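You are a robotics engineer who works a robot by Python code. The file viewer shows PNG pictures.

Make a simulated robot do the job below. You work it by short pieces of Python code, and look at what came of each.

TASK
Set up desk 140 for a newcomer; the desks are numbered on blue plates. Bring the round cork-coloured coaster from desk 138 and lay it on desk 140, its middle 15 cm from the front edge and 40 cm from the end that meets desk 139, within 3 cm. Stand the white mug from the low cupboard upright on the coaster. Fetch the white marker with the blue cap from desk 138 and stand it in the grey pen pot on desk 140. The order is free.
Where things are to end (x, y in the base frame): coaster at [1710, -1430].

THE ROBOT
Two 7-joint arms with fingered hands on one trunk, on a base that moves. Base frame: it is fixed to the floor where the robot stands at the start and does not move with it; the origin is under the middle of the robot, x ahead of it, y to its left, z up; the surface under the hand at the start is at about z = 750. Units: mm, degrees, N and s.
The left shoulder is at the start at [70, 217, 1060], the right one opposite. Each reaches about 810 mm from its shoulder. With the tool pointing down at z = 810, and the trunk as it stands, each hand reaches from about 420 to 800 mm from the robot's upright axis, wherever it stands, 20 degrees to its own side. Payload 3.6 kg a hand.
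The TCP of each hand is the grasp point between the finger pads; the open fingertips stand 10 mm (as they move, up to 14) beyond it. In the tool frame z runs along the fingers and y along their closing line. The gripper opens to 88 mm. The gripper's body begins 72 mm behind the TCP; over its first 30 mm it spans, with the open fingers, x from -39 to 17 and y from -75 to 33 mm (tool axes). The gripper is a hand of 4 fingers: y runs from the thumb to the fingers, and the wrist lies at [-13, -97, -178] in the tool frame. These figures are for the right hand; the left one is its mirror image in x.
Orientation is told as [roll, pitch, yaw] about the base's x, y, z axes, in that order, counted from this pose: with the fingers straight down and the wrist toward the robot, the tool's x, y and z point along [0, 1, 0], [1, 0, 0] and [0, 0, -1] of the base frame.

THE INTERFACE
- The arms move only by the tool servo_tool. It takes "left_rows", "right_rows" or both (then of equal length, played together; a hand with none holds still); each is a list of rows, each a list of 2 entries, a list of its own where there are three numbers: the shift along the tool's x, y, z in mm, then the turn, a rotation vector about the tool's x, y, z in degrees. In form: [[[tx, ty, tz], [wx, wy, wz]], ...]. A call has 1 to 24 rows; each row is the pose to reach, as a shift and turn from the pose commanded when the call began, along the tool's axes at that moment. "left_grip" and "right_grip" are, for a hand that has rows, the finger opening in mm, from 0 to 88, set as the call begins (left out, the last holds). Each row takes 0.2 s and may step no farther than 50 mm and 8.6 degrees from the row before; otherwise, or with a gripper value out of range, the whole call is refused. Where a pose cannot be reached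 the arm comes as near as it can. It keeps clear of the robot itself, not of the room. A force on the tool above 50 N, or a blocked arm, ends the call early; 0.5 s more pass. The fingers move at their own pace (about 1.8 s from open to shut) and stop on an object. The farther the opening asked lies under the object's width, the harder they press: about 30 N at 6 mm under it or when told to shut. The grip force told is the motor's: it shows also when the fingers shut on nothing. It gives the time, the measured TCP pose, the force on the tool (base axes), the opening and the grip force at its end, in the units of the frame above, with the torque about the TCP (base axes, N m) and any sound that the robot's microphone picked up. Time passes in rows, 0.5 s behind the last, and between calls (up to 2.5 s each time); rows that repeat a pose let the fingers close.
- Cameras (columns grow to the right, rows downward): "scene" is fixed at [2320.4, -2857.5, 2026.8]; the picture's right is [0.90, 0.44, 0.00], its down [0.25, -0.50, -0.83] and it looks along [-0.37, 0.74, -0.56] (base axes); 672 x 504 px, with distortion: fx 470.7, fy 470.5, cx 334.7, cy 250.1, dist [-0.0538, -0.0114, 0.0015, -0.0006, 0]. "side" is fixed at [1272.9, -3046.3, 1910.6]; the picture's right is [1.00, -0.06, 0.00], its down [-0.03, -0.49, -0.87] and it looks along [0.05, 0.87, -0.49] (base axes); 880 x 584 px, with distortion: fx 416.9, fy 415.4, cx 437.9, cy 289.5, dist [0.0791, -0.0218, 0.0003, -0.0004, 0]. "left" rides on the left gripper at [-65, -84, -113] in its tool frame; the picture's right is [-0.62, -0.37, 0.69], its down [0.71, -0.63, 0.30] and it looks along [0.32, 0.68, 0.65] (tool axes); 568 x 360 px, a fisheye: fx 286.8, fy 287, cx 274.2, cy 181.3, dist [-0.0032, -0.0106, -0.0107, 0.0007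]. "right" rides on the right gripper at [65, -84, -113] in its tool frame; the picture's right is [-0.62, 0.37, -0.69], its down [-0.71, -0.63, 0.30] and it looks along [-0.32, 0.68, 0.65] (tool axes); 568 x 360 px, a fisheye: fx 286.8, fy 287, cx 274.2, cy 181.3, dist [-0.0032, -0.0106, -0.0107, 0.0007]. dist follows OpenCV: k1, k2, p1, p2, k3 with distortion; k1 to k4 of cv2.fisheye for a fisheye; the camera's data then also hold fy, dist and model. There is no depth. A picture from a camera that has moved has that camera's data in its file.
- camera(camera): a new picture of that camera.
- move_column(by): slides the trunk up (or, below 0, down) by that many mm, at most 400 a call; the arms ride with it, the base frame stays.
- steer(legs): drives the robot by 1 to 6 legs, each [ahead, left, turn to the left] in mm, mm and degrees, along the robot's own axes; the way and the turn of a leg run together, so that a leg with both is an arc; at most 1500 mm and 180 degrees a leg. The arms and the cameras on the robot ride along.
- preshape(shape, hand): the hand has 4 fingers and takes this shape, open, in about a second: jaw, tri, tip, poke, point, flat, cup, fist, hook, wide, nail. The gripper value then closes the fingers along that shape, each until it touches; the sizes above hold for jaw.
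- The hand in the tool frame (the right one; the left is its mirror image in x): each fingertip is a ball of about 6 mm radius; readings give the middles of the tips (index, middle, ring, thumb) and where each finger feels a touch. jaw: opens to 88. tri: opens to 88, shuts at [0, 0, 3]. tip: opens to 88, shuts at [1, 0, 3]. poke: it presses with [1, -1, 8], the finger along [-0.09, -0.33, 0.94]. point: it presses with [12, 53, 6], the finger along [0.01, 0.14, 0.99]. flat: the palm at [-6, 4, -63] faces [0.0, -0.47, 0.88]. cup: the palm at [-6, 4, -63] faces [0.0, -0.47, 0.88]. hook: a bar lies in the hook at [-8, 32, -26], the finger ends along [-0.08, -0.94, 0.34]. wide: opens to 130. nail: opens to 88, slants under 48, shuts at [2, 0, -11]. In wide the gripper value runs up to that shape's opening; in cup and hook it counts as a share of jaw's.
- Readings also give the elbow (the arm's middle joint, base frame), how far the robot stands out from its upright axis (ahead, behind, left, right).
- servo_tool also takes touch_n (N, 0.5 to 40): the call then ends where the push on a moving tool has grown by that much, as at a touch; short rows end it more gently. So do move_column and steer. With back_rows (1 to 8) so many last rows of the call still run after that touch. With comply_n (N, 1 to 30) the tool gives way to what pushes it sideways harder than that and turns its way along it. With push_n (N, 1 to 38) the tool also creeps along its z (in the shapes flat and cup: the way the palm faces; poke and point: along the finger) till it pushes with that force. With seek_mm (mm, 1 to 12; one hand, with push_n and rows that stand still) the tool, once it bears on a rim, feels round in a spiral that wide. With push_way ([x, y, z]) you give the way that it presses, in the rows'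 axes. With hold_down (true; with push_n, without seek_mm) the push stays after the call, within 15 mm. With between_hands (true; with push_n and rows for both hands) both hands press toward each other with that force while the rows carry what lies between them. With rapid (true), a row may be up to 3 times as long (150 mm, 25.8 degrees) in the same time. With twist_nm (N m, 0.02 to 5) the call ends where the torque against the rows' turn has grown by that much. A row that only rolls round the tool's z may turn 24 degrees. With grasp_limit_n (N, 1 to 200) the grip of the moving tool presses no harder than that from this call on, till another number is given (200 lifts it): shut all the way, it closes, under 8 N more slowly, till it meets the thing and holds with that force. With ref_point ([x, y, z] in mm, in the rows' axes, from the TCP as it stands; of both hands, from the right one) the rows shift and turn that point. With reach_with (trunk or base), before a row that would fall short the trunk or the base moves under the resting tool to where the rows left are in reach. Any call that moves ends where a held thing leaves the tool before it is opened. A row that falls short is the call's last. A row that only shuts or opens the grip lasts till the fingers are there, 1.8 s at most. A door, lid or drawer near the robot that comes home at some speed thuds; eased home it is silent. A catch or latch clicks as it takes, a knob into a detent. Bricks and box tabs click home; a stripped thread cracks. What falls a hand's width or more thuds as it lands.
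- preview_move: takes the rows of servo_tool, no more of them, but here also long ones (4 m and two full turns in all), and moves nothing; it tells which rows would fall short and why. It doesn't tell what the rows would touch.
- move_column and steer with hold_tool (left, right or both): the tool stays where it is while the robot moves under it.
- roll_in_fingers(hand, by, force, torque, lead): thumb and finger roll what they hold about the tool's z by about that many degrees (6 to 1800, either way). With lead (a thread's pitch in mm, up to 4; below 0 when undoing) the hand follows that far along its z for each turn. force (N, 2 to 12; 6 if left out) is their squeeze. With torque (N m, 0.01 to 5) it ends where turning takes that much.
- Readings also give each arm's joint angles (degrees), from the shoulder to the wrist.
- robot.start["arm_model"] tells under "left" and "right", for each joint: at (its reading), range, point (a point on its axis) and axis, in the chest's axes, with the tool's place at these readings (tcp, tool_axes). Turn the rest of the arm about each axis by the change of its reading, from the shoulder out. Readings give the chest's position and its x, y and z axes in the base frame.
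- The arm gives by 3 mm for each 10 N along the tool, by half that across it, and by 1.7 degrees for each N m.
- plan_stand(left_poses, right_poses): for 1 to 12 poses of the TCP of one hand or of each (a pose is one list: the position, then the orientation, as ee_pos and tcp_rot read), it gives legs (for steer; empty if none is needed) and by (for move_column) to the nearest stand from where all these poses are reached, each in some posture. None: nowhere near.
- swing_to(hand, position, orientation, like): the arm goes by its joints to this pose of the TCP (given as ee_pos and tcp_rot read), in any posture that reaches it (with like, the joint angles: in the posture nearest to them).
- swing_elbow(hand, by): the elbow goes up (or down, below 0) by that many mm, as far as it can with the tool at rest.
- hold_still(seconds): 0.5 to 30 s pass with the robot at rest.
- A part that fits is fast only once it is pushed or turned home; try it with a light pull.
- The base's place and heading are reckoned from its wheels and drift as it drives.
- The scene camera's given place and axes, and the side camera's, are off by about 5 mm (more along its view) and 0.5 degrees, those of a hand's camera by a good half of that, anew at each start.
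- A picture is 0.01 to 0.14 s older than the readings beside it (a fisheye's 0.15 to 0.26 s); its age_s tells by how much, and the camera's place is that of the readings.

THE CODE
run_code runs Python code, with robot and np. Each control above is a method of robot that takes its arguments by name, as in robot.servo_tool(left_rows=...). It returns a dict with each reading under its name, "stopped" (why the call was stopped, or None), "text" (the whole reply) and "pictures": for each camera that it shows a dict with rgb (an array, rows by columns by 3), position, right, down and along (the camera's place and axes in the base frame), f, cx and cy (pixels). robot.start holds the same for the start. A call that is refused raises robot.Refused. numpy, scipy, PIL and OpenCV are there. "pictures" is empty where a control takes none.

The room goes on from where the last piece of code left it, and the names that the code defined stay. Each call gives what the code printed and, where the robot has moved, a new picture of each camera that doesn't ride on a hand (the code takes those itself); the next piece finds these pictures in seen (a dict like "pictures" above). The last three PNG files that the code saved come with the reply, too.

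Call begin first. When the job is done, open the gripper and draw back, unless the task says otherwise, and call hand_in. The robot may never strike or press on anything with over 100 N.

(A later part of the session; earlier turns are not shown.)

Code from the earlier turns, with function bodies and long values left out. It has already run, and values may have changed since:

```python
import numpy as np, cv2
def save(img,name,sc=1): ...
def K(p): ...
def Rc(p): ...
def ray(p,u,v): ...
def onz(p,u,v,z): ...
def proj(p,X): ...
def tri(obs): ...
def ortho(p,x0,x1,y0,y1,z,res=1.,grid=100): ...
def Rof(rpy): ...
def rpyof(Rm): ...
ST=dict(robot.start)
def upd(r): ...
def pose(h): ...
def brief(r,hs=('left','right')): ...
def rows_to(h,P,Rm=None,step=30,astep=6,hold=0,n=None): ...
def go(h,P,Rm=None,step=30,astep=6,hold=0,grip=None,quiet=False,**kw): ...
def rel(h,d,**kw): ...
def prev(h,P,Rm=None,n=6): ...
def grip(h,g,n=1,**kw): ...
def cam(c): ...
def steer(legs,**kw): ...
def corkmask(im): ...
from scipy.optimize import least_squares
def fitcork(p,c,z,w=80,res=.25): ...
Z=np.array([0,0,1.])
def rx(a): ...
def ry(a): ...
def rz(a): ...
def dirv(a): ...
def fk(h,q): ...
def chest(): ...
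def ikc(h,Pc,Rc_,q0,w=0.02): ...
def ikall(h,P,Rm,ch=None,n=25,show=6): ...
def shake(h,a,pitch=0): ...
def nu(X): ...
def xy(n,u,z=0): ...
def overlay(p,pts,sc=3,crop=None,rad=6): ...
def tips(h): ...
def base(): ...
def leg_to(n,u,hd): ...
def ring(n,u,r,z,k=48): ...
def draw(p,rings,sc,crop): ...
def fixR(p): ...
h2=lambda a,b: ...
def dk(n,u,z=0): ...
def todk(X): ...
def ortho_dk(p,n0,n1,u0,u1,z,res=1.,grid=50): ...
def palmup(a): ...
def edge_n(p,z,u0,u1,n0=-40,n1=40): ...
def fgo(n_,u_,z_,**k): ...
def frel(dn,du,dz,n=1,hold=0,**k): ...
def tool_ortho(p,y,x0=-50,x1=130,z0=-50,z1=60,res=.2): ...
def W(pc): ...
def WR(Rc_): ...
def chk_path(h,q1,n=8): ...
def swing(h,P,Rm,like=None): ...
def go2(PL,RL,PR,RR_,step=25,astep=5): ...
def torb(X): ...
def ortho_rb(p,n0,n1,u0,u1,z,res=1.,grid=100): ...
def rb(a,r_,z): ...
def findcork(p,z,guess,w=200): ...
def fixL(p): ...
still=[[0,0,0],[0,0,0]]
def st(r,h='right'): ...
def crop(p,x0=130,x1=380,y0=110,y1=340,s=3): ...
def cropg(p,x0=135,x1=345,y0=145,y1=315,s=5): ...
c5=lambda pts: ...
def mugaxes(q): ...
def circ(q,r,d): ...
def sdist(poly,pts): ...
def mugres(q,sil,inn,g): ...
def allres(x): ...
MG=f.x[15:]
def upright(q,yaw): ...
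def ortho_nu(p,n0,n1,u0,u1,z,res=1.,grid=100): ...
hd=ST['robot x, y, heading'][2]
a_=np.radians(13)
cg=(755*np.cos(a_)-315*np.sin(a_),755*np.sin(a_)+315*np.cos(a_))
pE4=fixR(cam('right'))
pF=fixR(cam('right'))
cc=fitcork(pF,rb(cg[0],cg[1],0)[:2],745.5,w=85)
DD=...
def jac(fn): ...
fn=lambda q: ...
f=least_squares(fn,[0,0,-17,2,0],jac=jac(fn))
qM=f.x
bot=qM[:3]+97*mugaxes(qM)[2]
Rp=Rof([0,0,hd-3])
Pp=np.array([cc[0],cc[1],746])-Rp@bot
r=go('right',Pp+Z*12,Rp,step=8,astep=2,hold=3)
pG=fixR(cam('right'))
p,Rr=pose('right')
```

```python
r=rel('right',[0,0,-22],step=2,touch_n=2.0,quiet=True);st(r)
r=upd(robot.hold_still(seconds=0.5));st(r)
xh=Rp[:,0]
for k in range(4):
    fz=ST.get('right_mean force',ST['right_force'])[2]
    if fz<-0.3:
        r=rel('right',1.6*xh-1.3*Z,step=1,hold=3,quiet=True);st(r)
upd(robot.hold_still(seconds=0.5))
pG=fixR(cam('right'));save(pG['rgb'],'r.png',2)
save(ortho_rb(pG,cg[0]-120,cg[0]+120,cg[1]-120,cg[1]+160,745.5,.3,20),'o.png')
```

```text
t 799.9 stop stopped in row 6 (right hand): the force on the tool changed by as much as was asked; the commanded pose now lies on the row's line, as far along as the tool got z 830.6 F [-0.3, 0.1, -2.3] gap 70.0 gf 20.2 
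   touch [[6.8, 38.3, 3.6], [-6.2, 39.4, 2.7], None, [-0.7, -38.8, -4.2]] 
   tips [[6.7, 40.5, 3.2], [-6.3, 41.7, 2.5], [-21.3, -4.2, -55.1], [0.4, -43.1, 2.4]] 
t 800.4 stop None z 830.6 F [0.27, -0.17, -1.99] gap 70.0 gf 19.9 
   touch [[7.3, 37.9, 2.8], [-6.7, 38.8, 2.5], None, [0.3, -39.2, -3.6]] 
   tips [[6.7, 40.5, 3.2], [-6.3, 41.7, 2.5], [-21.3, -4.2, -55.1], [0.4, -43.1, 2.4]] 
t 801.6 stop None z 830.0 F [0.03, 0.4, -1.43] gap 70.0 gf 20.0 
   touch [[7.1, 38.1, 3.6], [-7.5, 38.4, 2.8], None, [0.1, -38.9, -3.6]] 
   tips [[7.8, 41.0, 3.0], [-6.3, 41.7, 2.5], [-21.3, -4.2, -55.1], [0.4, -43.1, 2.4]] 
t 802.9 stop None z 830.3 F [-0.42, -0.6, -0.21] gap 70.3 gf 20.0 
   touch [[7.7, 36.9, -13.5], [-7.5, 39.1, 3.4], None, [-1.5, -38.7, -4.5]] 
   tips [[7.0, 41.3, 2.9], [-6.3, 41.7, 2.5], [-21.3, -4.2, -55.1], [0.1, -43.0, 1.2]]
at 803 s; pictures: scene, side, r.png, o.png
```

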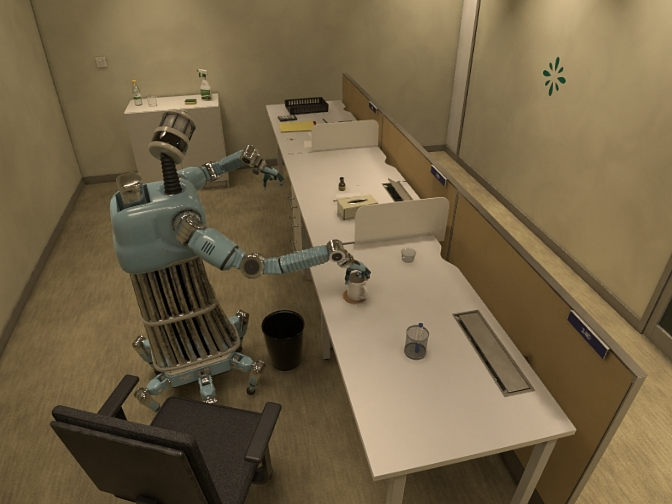

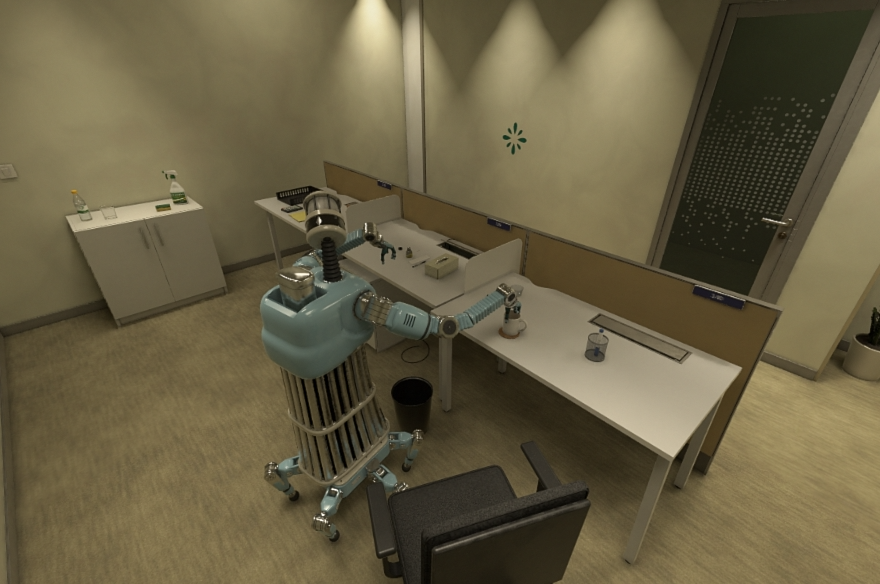

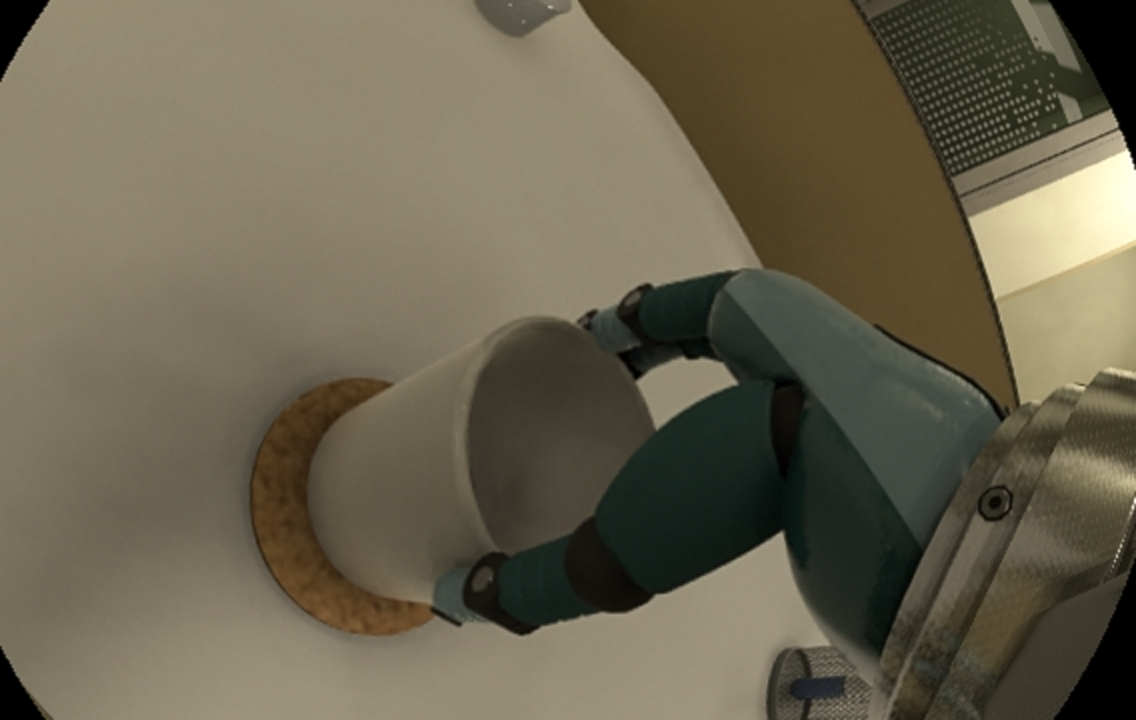

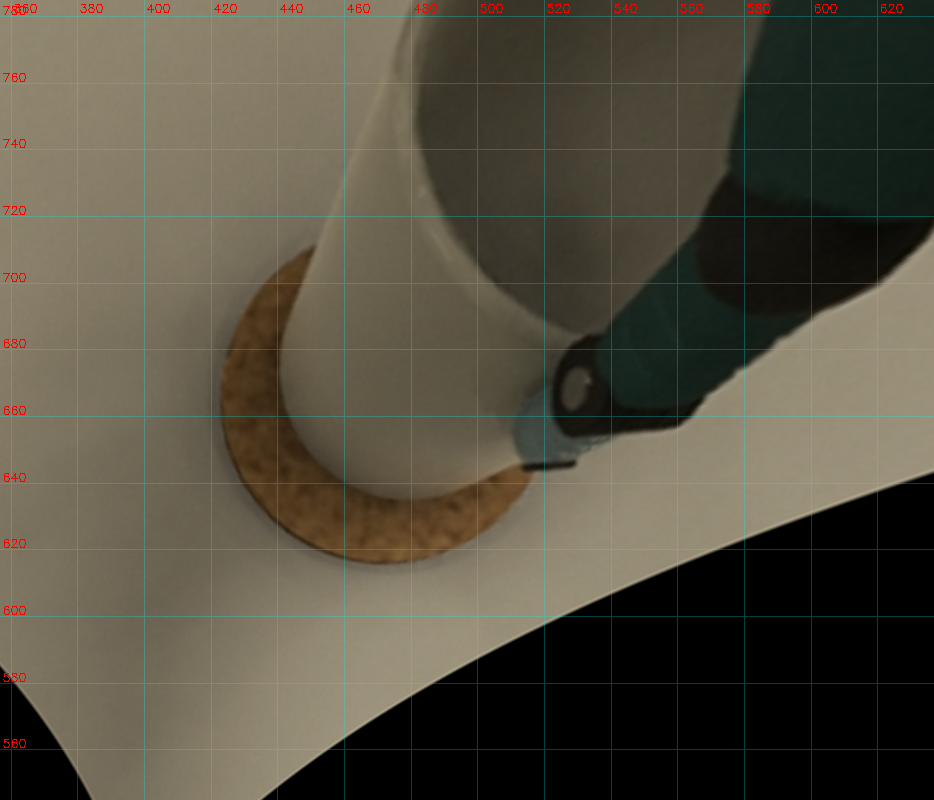

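```python
r=upd(robot.servo_tool(right_rows=[still]*5,right_grip=88));st(r)
r=rel('right',[0,0,12],step=2,hold=1,quiet=True);st(r)
r=rel('right',[0,0,70],step=10,hold=1,quiet=True);st(r)
r=go('right',rb(715,545,960),Rp,step=15,hold=2,quiet=True);brief(r,('right',))
upd(robot.hold_still(seconds=1.0))
pH=fixR(cam('right'));save(pH['rgb'],'r.png',2)
save(np.hstack([ortho_rb(pH,cg[0]-90,cg[0]+90,cg[1]-90,cg[1]+90,747,.3,20),ortho_rb(pH,cg[0]-90,cg[0]+90,cg[1]-90,cg[1]+90,845,.3,20)]),'o.png')
```

```text
t 805.4 stop None z 828.9 F [0.26, 0.58, 0.89] gap 87.5 gf 0.0 
   touch [[7.0, 36.2, -12.9], None, None, [0.0, -40.3, -13.9]] 
   tips [[8.2, 50.3, 1.9], [-7.1, 49.8, 3.1], [-21.2, -5.3, -46.2], [0.6, -50.6, 1.1]] 
t 807.0 stop None z 842.4 F [0.6, 0.6, 0.5] gap 81.1 gf 0.1 
   touch None 
   tips [[7.3, 49.1, 2.6], [-7.1, 49.8, 3.1], [-21.2, -5.3, -46.2], [-0.1, -50.3, 0.7]] 
t 809.2 stop None z 910.3 F [0.0, 0.8, 0.6] gap 81.0 gf 0.0 
   touch None 
   tips [[7.3, 49.1, 2.6], [-7.1, 49.8, 3.1], [-21.2, -5.3, -46.2], [-0.1, -50.3, 0.7]] 
t=810.7 stop=None base=[972.6, -1707.1, 30.0] chestz=1071.2
  right pos [1822.8, -1801.0, 934.5] rot [0.1, -0.1, 27.2] F [-1.0, 0.5, 0.6] T [-0.01, 0.01, -0.01] gap 81.0 gf 0.0
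     J [89.9, 30.7, -12.7, 7.4, 30.1, -64.1, -29.1] elb [1417.4, -1856.8, 1100.4]
  * right hand out of reach, approached as far as the arm can: row 4 (row 4: the arm is stretched; short by 12.0 mm and 0.0 degrees)
  * right joints allow a turn about the tool's z of: [0.0, 0.0]
at 813 s; pictures: scene, side, r.png, o.png
```

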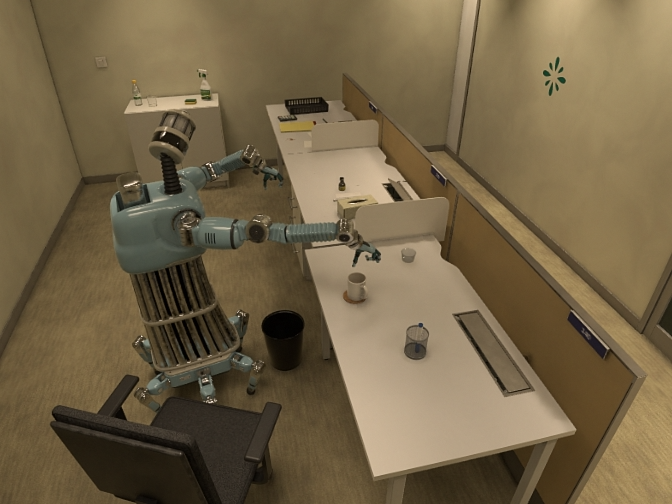

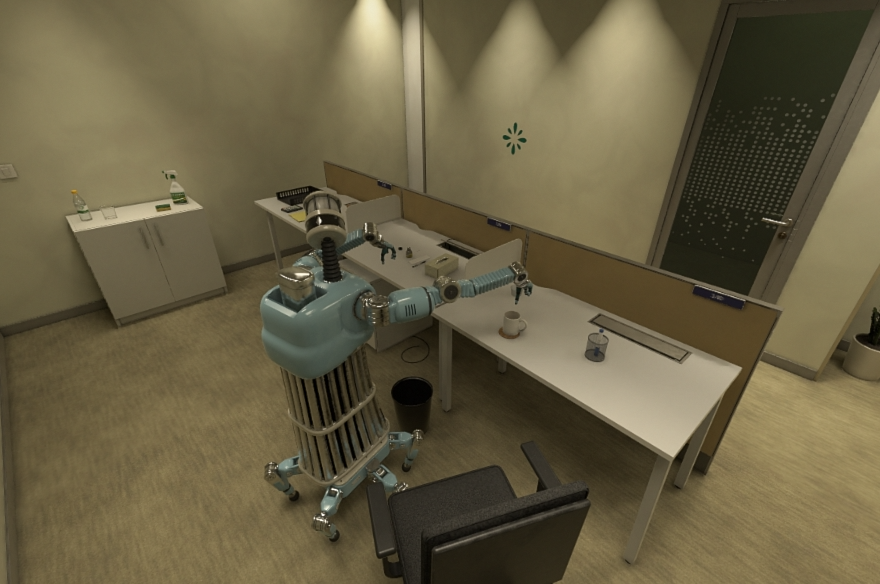

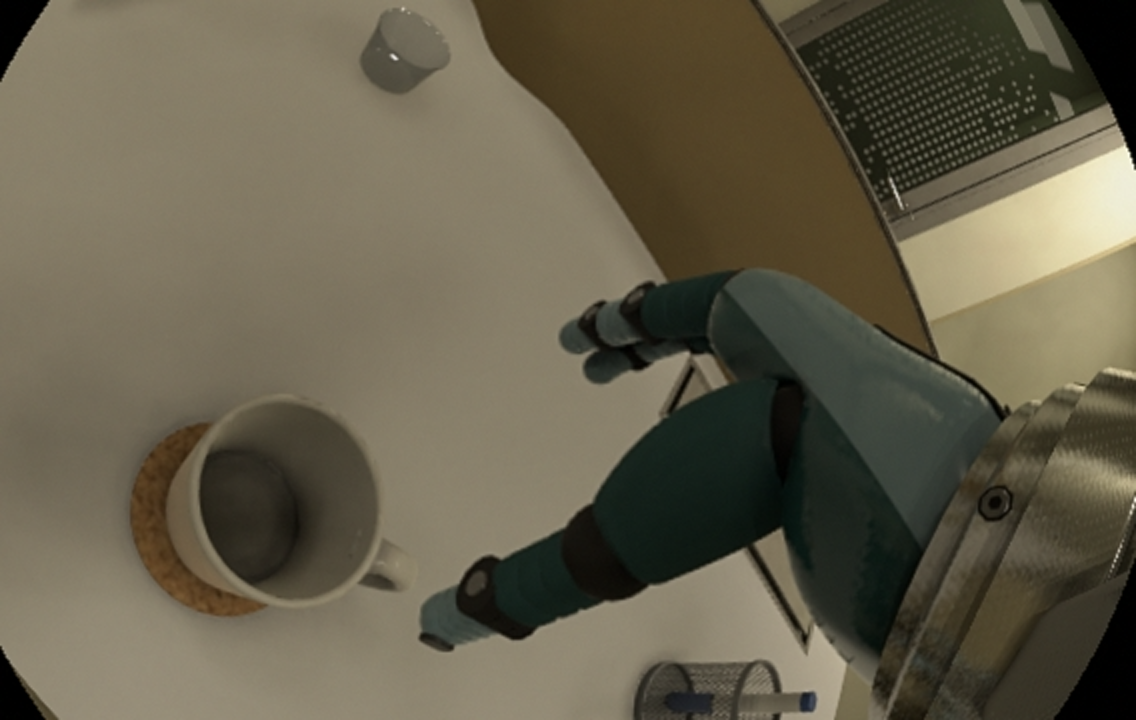

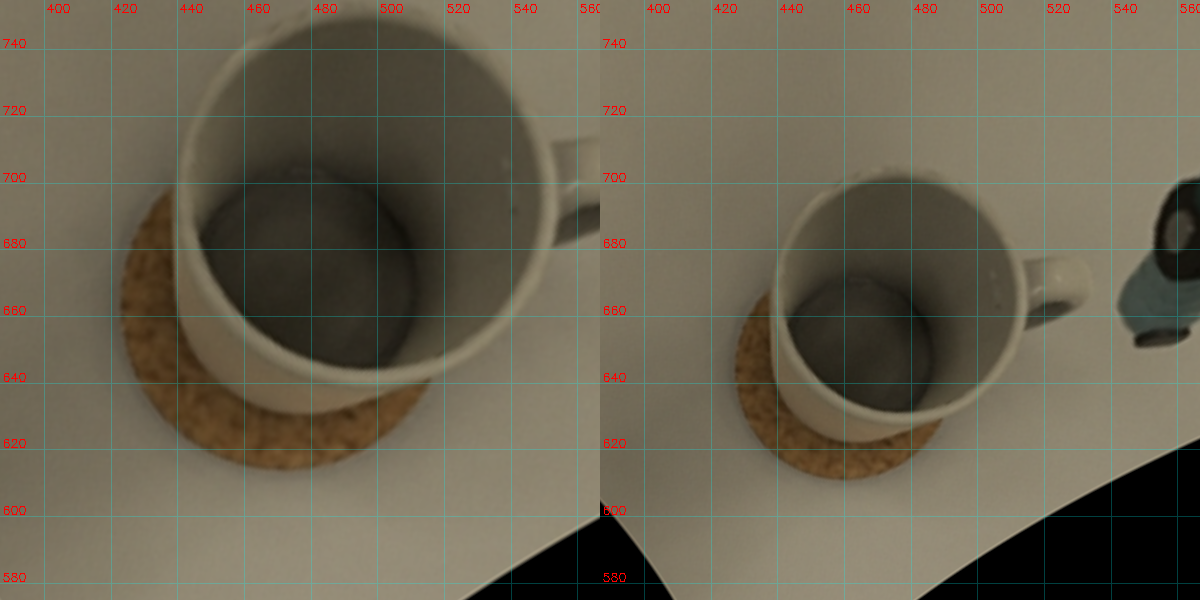

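```python
r=go('right',rb(660,440,1030),Rp,step=20,hold=2,quiet=True)
upd(robot.hold_still(seconds=0.7))
pI=fixR(cam('right'))
q=dict(pI);b=ST['robot x, y, heading'];h_=b[2]-11.7
M=np.stack([dirv(h_-90),dirv(h_),Z],0)
for k in('right','down','along'): q[k]=M@np.array(pI[k])
q['position']=M@(pI['position']-[cc[0],cc[1],0])
save(ortho(q,-480,120,-220,140,741,.5,50),'o.png')
r=go('right',rb(500,200,1030),Rof([0,0,hd]),step=25,hold=2);
upd(robot.hold_still(seconds=2))
ps=cam('scene');pi_=cam('side')
save(np.hstack([cv2.resize(ps['rgb'][230:380,290:470],None,fx=4,fy=4,interpolation=cv2.INTER_CUBIC),cv2.resize(pi_['rgb'][255:405,460:640],None,fx=4,fy=4,interpolation=cv2.INTER_CUBIC)]),'c.png')
```

```text
t=823.1 stop=None base=[972.6, -1707.0, 30.0] chestz=1071.5
  right pos [1504.4, -1627.8, 1028.6] rot [-0.5, -0.1, 29.9] F [-0.4, -0.3, 0.1] T [-0.01, -0.02, 0.03] gap 81.0 gf 0.0
     J [58.8, 43.9, -28.1, 118.5, 51.9, -110.2, 41.7] elb [1396.2, -1920.6, 984.9]
  * left_mean force: [0.07, 0.07, 0.18]
  * right_mean force: [-0.2, 0.25, 0.17]
  * right joints allow a turn about the tool's z of: [140.0, -170.0]
at 827 s; pictures: scene, side, o.png, c.png
```

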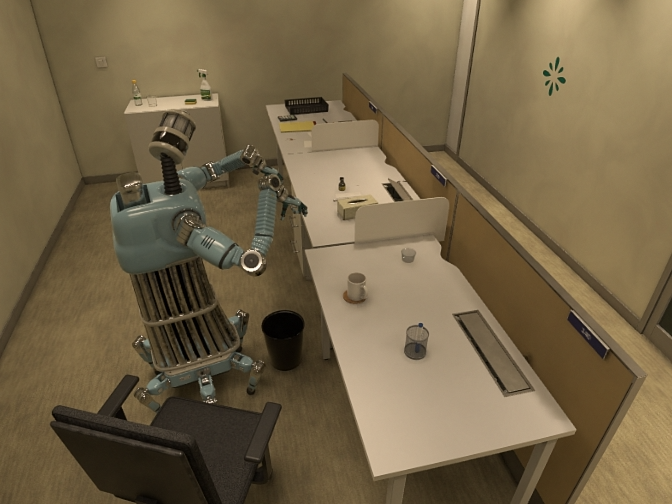

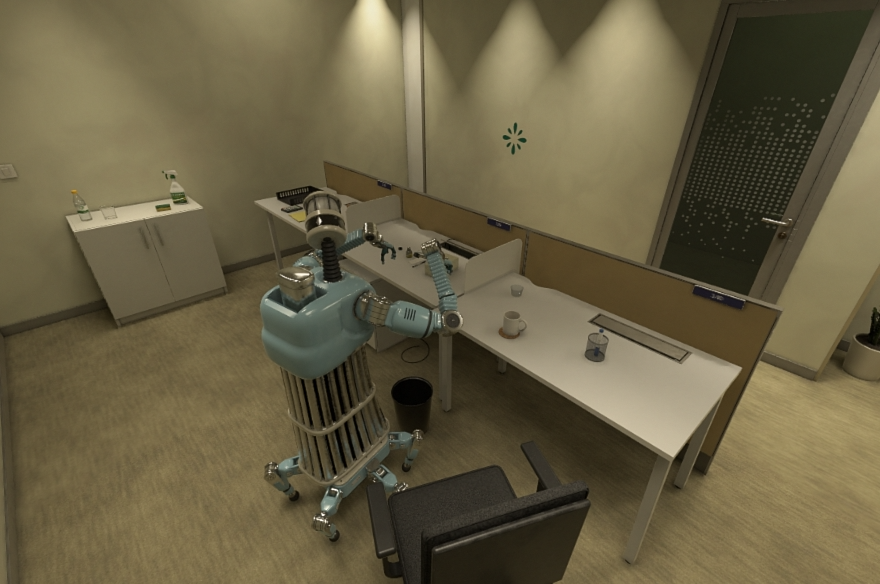

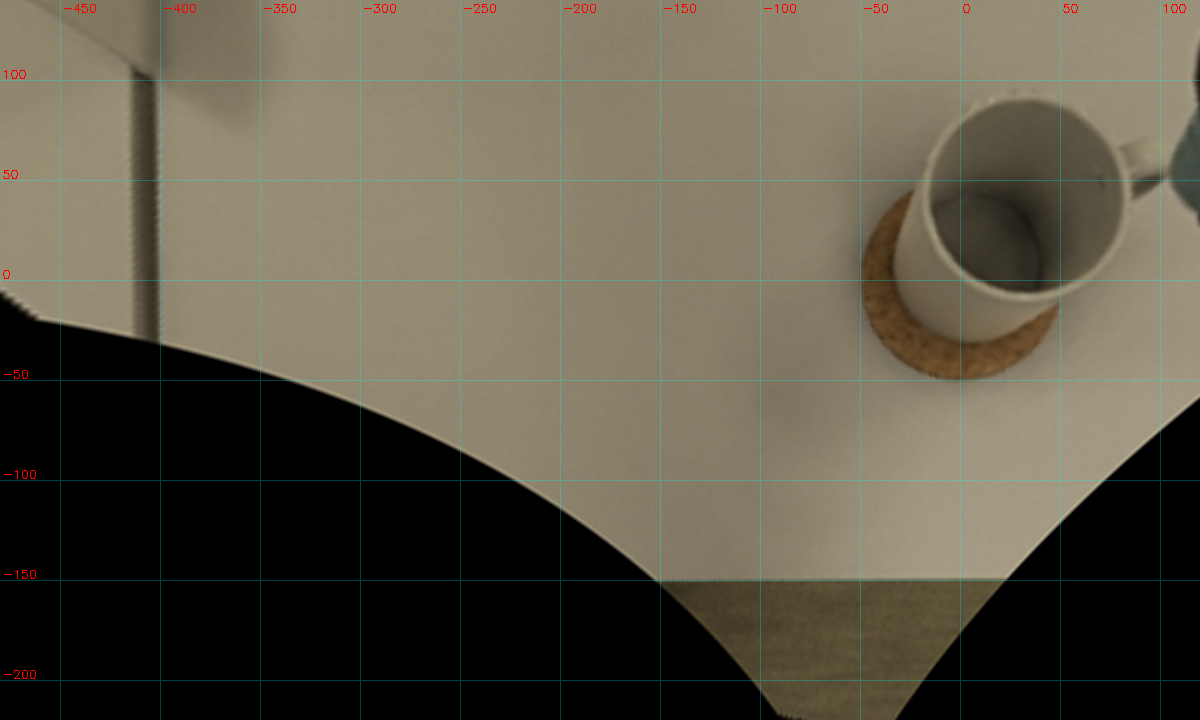

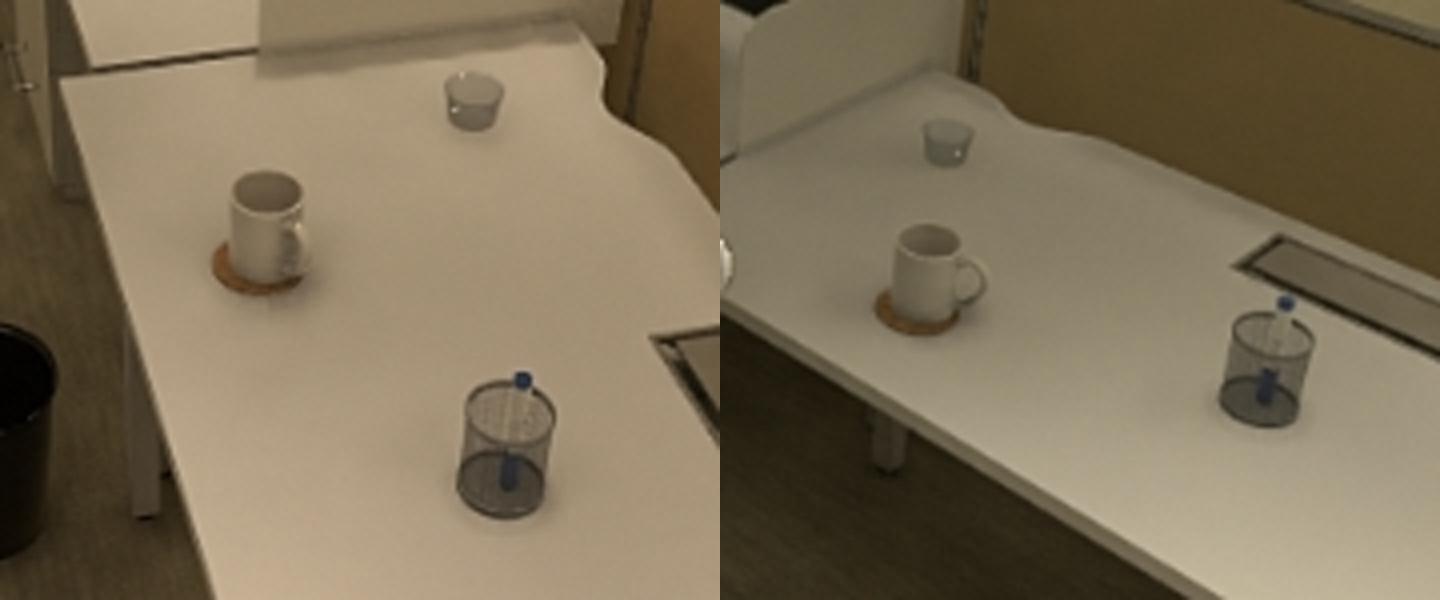

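Request:
hand_in()

```text
Handed in.
```

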